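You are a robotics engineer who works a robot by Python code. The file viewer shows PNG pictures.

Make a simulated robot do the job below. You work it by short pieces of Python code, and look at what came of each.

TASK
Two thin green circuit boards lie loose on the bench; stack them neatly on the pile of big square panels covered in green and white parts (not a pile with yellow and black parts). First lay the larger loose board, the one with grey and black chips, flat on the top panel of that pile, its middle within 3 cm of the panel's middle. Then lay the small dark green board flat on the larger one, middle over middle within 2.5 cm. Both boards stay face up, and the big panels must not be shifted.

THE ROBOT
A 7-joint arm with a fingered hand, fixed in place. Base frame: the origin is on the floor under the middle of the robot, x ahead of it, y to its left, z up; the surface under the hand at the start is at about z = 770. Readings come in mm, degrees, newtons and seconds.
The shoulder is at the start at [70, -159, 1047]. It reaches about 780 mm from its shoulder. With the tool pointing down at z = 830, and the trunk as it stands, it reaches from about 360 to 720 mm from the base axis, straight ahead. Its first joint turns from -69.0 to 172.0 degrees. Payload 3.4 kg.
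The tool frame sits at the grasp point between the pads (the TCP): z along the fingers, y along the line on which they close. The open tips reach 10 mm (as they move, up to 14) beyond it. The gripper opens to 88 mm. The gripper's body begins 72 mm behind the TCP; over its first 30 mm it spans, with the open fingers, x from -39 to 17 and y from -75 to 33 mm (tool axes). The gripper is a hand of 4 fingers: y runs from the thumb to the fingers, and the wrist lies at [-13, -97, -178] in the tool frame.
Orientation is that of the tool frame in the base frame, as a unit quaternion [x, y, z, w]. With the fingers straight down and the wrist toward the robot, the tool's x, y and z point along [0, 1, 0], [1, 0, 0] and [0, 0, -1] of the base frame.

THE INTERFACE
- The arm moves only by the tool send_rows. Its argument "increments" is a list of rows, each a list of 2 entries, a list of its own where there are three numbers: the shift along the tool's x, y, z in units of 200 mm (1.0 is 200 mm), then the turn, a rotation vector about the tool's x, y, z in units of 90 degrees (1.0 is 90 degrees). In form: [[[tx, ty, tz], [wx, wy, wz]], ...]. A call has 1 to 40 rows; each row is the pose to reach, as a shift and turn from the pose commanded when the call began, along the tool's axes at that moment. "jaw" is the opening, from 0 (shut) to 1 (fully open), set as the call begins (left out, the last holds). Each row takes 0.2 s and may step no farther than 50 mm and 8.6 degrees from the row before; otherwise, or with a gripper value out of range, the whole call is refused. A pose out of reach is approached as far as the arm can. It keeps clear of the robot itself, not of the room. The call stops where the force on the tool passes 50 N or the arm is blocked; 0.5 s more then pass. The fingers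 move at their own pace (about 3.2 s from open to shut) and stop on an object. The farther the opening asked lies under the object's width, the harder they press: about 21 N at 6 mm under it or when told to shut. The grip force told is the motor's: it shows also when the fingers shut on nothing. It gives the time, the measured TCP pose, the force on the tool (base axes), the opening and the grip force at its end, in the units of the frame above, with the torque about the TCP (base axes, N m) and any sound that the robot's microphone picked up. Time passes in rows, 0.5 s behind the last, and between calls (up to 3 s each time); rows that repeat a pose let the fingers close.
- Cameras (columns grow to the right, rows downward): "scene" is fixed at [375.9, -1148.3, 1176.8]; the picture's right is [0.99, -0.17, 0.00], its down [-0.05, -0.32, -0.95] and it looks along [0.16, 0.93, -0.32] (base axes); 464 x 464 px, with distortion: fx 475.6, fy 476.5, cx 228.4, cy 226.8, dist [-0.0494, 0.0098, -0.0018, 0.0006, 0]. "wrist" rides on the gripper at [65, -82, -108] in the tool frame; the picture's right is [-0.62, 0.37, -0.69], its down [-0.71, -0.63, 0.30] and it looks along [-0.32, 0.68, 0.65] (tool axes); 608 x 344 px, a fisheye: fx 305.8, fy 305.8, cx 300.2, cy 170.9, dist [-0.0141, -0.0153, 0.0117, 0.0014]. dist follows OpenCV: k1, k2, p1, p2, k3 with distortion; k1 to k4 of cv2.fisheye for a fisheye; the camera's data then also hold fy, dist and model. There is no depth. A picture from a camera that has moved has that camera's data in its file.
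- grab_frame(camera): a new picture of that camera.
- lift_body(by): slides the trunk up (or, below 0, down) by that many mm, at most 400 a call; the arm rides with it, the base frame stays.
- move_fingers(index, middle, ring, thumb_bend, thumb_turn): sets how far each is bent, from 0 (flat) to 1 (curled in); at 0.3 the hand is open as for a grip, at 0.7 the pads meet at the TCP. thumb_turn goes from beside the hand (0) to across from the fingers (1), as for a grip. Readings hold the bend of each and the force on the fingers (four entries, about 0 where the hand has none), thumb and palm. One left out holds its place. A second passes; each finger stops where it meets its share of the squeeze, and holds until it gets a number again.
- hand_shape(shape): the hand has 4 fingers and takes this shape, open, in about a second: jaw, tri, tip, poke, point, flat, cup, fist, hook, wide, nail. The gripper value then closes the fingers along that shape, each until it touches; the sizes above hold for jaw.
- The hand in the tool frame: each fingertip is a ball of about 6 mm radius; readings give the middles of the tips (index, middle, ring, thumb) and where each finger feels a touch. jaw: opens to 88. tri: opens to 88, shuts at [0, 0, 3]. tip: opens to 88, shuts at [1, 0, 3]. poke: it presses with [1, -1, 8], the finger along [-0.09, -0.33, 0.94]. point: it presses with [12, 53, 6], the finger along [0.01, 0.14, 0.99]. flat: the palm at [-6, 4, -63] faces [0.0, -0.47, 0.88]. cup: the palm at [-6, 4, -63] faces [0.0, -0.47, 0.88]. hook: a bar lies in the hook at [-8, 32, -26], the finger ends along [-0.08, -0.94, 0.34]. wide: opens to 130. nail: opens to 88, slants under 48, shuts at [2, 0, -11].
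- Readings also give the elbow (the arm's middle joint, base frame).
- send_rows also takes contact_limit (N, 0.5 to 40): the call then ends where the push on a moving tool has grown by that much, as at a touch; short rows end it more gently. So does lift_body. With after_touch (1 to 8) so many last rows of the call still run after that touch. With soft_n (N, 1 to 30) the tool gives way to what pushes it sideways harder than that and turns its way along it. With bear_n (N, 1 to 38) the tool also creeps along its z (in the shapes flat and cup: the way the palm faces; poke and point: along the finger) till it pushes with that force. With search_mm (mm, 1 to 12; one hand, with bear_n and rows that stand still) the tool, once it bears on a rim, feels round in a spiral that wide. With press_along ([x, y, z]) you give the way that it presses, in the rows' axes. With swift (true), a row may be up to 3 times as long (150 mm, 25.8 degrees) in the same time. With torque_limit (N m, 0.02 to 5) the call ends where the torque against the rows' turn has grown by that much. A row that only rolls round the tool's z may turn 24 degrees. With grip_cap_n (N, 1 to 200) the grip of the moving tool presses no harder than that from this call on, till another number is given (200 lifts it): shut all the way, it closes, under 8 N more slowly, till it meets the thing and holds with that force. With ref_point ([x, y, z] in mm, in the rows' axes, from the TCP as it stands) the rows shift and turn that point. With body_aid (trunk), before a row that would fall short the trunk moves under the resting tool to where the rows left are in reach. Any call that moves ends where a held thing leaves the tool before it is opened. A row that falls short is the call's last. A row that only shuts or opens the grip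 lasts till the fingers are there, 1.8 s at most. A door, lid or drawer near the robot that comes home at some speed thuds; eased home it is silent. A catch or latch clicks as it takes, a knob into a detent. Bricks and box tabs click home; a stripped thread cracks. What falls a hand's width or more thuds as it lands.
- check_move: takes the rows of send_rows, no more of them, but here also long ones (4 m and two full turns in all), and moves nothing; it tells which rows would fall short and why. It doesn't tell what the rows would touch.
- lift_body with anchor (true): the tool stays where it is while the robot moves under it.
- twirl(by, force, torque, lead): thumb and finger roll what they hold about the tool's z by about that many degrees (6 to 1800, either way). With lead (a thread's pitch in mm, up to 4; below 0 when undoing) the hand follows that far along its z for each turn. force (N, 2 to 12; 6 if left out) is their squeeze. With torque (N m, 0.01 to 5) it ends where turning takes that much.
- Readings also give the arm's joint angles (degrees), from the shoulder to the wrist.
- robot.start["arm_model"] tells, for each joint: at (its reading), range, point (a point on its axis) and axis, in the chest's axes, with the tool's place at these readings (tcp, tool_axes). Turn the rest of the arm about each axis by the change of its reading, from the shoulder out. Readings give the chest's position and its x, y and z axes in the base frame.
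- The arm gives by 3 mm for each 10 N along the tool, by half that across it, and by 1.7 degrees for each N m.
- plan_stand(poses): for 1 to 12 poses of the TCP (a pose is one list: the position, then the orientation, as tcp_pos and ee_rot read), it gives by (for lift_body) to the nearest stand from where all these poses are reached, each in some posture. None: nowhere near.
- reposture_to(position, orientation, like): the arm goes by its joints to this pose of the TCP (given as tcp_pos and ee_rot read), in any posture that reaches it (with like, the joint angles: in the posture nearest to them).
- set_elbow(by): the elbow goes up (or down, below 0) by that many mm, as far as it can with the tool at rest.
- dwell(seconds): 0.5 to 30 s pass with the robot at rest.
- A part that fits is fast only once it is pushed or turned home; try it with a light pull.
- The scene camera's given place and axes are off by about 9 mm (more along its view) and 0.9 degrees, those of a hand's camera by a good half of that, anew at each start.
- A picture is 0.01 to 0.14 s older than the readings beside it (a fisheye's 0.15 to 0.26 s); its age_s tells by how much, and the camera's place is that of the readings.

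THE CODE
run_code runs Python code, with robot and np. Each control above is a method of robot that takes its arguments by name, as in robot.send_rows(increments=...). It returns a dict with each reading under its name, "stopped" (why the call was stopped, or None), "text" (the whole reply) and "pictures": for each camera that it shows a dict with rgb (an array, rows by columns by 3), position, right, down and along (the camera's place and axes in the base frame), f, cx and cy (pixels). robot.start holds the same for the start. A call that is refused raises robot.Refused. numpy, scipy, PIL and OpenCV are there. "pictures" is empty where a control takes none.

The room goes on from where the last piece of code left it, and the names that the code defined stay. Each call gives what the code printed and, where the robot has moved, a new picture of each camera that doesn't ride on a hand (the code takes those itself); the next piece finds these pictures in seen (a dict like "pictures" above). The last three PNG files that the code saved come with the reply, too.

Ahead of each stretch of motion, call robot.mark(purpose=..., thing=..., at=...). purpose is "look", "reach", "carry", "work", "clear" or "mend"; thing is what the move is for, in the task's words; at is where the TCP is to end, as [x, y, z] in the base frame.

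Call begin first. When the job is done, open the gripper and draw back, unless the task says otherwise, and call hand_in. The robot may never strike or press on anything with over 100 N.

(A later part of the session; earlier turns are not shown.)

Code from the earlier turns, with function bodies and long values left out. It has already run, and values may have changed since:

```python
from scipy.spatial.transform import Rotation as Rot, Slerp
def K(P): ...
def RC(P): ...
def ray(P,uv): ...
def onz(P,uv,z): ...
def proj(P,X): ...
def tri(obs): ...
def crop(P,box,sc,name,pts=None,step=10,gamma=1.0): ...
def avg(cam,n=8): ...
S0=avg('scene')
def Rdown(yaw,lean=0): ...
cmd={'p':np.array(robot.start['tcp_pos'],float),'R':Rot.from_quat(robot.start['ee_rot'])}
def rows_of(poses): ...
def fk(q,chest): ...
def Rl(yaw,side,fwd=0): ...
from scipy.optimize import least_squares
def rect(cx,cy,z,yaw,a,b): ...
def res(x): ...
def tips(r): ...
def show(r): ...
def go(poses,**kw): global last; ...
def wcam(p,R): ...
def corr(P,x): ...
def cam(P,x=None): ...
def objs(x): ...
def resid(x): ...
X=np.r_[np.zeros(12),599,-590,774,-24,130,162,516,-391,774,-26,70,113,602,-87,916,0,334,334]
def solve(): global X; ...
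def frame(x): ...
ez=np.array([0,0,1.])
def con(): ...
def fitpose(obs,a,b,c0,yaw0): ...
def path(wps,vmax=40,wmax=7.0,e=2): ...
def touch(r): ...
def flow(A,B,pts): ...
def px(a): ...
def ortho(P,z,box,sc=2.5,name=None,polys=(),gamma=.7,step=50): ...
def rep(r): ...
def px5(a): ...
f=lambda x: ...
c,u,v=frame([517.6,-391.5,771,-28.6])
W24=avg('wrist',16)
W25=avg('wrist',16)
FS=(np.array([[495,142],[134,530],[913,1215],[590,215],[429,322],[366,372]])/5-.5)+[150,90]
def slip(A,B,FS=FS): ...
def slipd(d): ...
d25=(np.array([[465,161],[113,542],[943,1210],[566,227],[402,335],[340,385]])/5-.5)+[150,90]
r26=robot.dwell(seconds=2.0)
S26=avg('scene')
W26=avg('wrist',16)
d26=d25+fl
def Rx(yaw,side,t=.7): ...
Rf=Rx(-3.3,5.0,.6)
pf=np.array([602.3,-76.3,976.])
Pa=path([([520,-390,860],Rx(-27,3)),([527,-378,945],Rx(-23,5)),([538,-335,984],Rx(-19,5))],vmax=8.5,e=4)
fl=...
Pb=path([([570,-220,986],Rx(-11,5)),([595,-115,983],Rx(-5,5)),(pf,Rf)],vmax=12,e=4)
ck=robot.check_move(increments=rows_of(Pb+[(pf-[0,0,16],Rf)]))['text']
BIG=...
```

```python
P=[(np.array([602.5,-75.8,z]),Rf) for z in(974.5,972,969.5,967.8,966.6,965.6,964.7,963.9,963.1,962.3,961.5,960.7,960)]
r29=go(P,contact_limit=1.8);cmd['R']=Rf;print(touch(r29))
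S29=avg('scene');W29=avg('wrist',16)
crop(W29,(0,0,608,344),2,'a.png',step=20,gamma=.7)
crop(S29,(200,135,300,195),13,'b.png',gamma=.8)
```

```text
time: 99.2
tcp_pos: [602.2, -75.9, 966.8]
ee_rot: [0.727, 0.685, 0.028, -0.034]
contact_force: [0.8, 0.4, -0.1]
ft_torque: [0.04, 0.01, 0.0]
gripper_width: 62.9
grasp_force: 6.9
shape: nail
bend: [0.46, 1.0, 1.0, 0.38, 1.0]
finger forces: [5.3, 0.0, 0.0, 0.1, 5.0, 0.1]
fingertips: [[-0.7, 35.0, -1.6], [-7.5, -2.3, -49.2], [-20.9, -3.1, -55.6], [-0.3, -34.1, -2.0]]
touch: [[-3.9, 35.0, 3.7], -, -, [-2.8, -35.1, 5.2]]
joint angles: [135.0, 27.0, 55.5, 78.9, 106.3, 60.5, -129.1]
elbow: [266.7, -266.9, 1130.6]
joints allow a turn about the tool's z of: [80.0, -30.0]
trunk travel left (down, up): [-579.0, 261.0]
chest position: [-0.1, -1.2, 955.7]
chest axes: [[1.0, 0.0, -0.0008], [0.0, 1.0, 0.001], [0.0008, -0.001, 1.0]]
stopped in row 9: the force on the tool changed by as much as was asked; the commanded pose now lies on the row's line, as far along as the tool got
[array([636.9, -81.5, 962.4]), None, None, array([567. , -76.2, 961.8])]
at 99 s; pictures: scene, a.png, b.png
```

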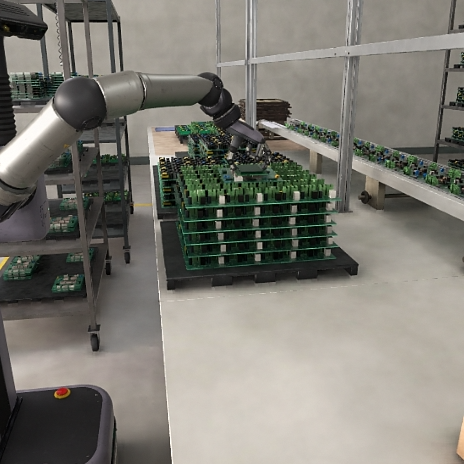

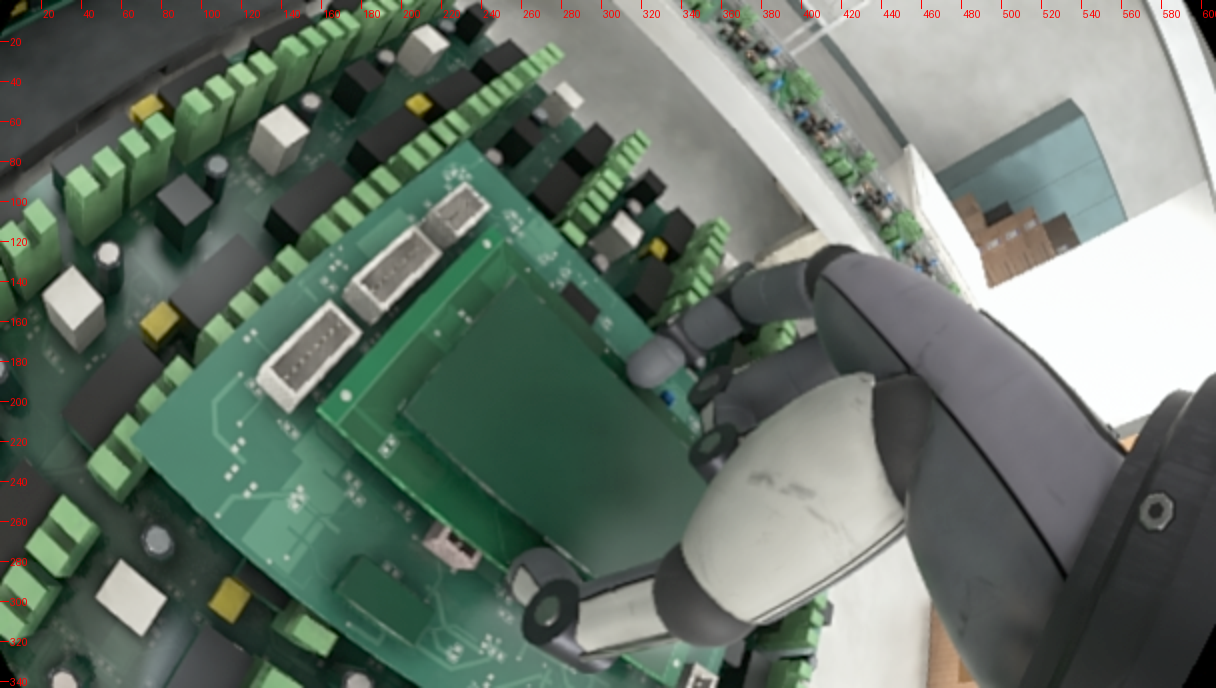

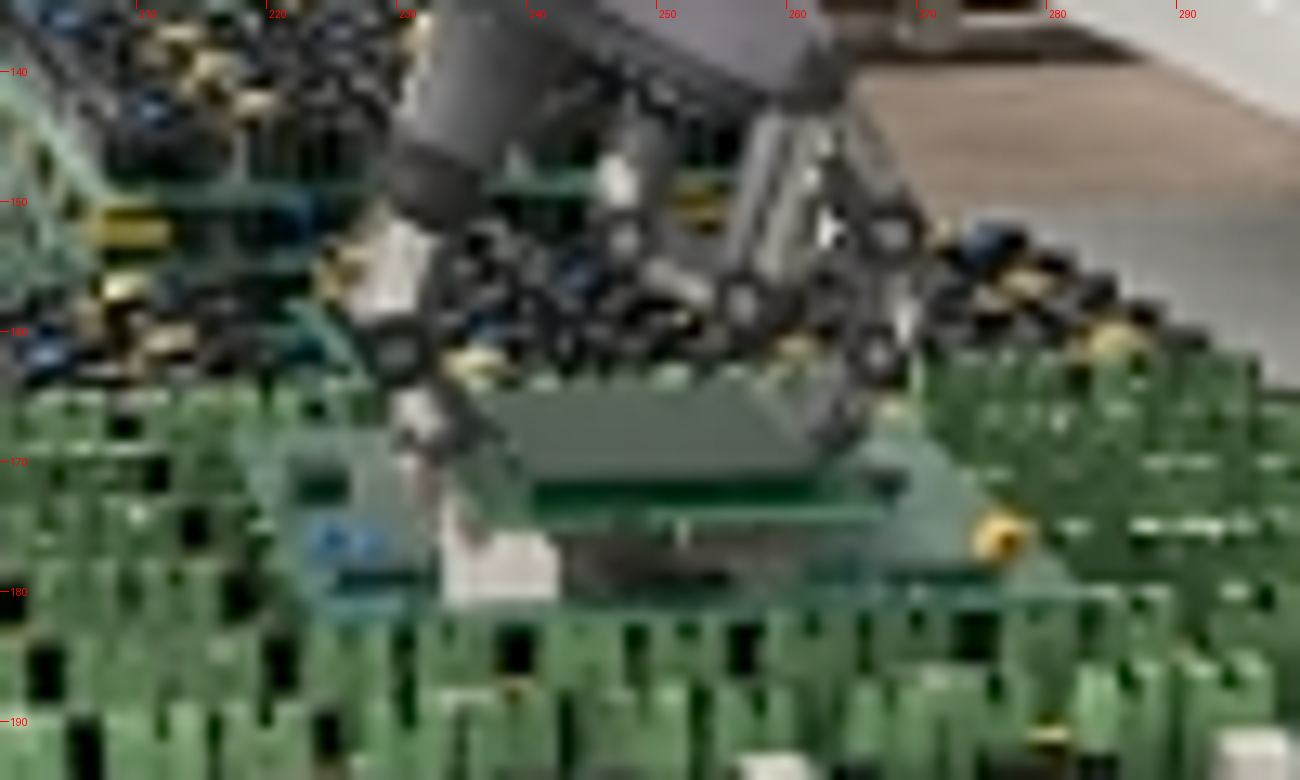

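```python
p=cmd['p']-[0,0,.8]
robot.mark(purpose='clear',thing='small dark green board',at=[560,-85,1075])
P=[(p,Rf)]*5+[(p+d,Rf) for d in np.array([[0,0,3],[0,0,12],[-2,0,30],[-12,-3,58],[-26,-6,84],[-37,-8,101],[-42,-9,109]])]
print(robot.check_move(increments=rows_of(P))['text'])
r30=go(P,jaw=76/88)
S30=avg('scene',16);W30=avg('wrist',16)
crop(W30,(0,0,608,344),2,'a.png',step=20,gamma=.7)
crop(S30,(150,135,370,300),6,'b.png')
ortho(W30,950.3,(420,790,-260,110),sc=3,name='c.png',polys=[BIG,objs(X)['pan']]);
```

```text
every row is in reach
fingertips at the last pose, as now bent (base frame): [[595.0, -86.0, 1075.0], [558.0, -95.0, 1122.0], [555.0, -109.0, 1127.0], [526.0, -82.0, 1076.0]]
time: 102.9
tcp_pos: [560.2, -84.1, 1075.8]
ee_rot: [0.727, 0.685, 0.028, -0.034]
contact_force: [-0.4, -0.4, -0.8]
ft_torque: [0.01, 0.01, 0.01]
gripper_width: 78.9
grasp_force: 0.1
shape: nail
bend: [0.34, 0.93, 0.95, 0.34, 0.98]
finger forces: [0.0, 0.0, 0.0, 0.0, 0.0, 0.0]
fingertips: [[-0.4, 44.5, 4.5], [-7.4, -3.4, -40.1], [-21.1, -6.3, -47.0], [0.1, -45.3, 3.5]]
joint angles: [143.9, 27.4, 61.4, 72.9, 112.8, 74.6, -135.7]
elbow: [234.8, -263.4, 1159.3]
joints allow a turn about the tool's z of: [70.0, -30.0]
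trunk travel left (down, up): [-579.0, 261.0]
chest position: [-0.3, -1.2, 955.8]
chest axes: [[1.0, 0.0, -0.0006], [0.0, 1.0, 0.0011], [0.0006, -0.0011, 1.0]]
at 103 s; pictures: scene, a.png, b.png, c.png
```

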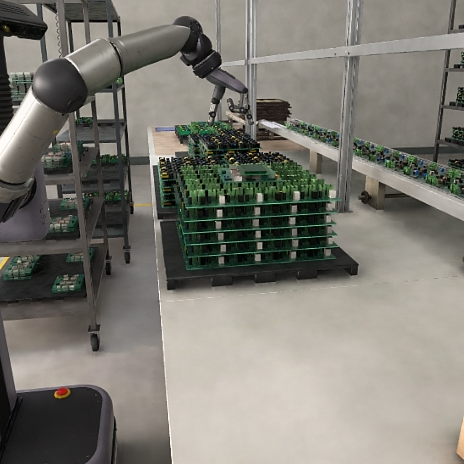

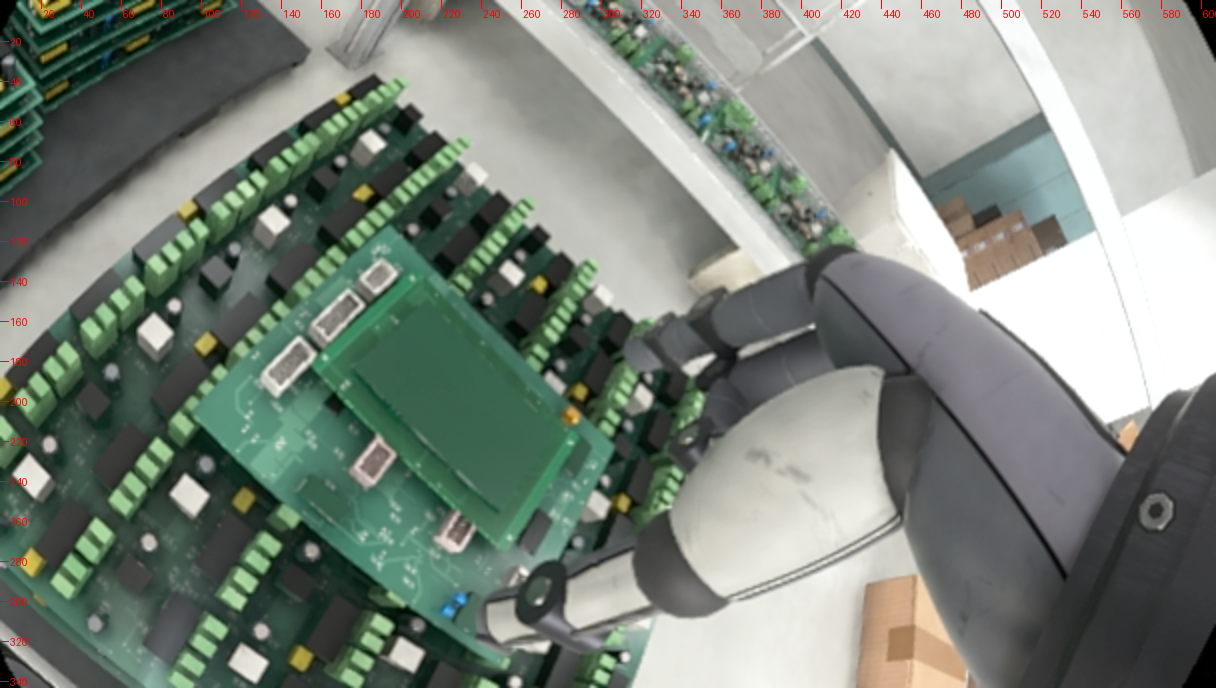

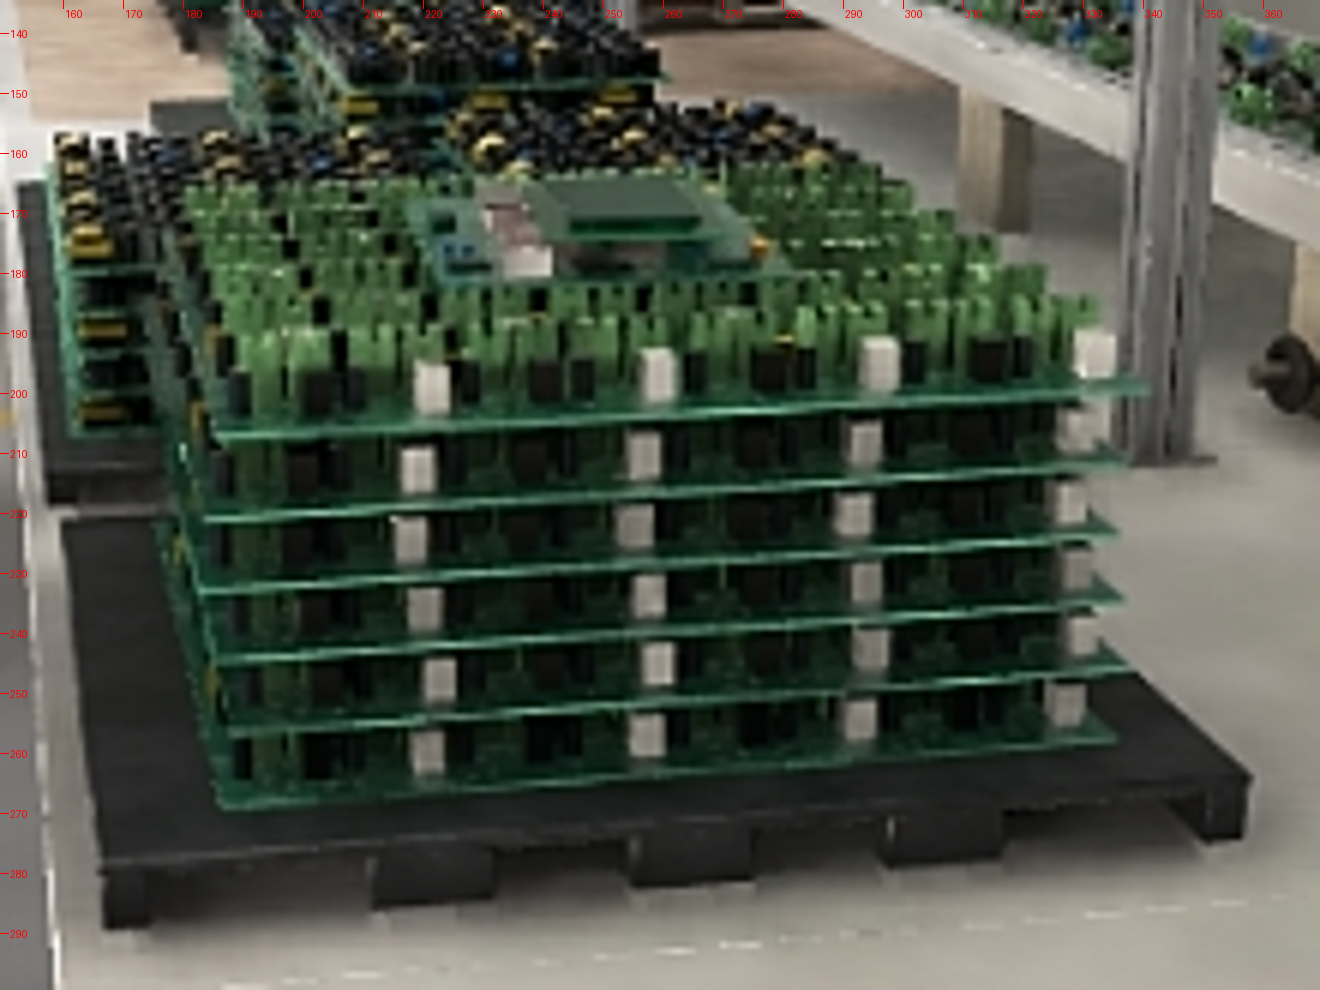

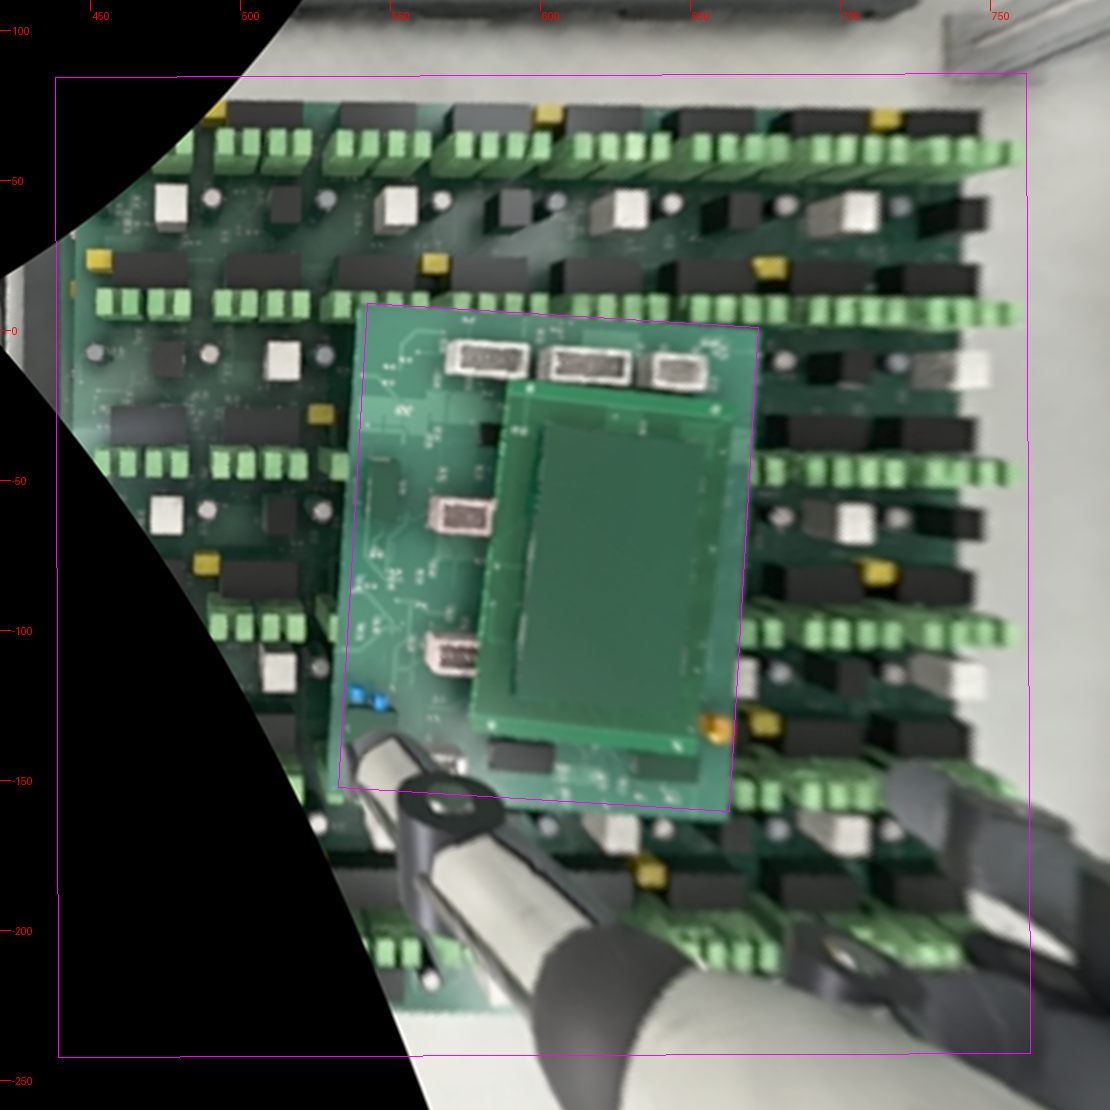

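```python
def o2uv(p): return proj(cam(W30),[[420+p[0]/3,110-p[1]/3,950.3]])[0]
xs_=fitpose([(W30,0,o2uv([508,378])),(W30,1,o2uv([733,402])),(W30,2,o2uv([694,756])),(W30,3,o2uv([468,731])),(S30,3,[239,174.3]),(S30,2,[269.3,173.8])],70.6,110.5,[613,-77,961],-6)
xb_=fitpose([(W30,0,o2uv([358,303])),(W30,1,o2uv([759,328])),(W30,2,o2uv([728,821])),(W30,3,o2uv([327,792])),(S30,0,[217.3,167.8]),(S30,2,[282.7,180.3]),(S30,3,[223,181.8])],130.6,161.8,[602,-77,950],-3)
print('small-large',xs_[:3]-xb_[:3],'large-panel',xb_[:2]-X[24:26])
print('panel px shift',flow(S0,S30,[[221,199],[259,196],[296,195],[332,193],[219,213],[293,208],[218,224],[220,258],[327,252],[168,283],[355,270]]).round(2).tolist())
crop(W30,(80,100,330,344),5,'a.png',gamma=.7,step=20)
```

```text
[611.1  -75.56 965.56   0.93  -0.01  -6.11] [ 0.2  0.4  0.4  0.1 -0.8  0.2 -0.4 -0.  -0.  -0.8  1.5 -1. ]
[599.29 -76.31 953.36  -0.03  -0.79  -3.65] [ 0.5 -0.3 -0.2  0.1 -0.2  0.2  0.3 -0.4 -1.   0.1 -0.4 -0.6 -0.5  0.6]
small-large [11.81  0.75 12.2 ] large-panel [-1.64  2.14]
panel px shift [[-0.0, -0.029999999329447746], [-0.029999999329447746, 0.03999999910593033], [-0.03999999910593033, -0.20999999344348907], [-0.05000000074505806, 0.0], [-0.019999999552965164, 0.0], [-0.0, -0.009999999776482582], [-0.029999999329447746, 0.0], [0.0, 0.029999999329447746], [-0.009999999776482582, 0.0], [-0.019999999552965164, -0.009999999776482582], [0.009999999776482582, 0.019999999552965164]]
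at 103 s; pictures: a.png
```

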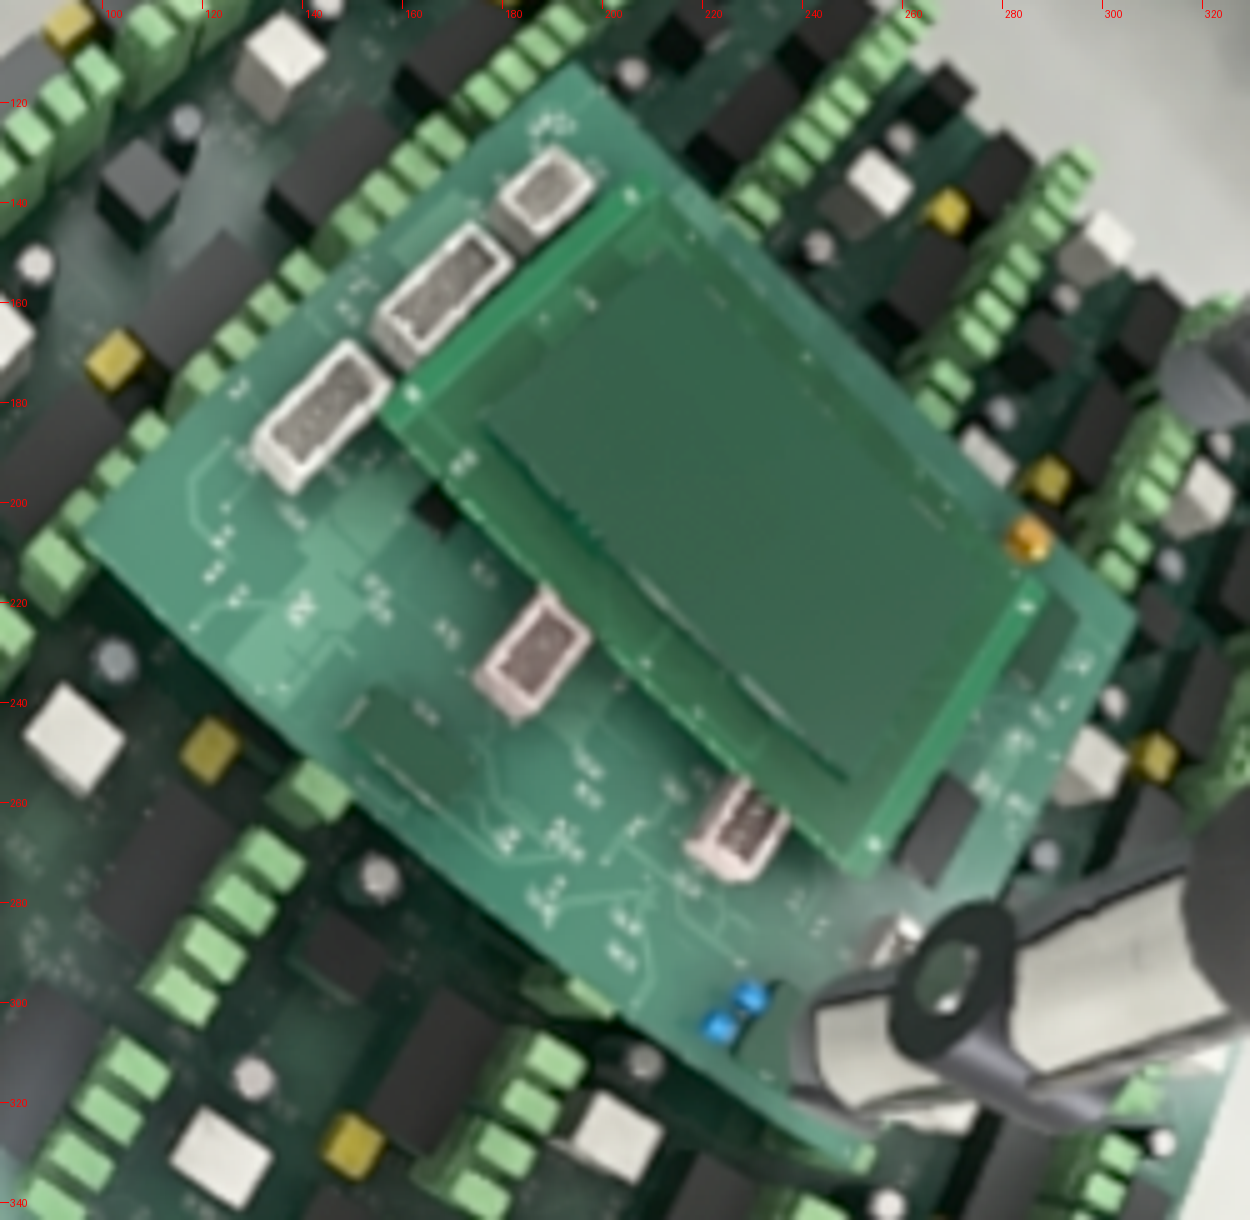

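Request:
hand_in()

```text
Handed in.
```

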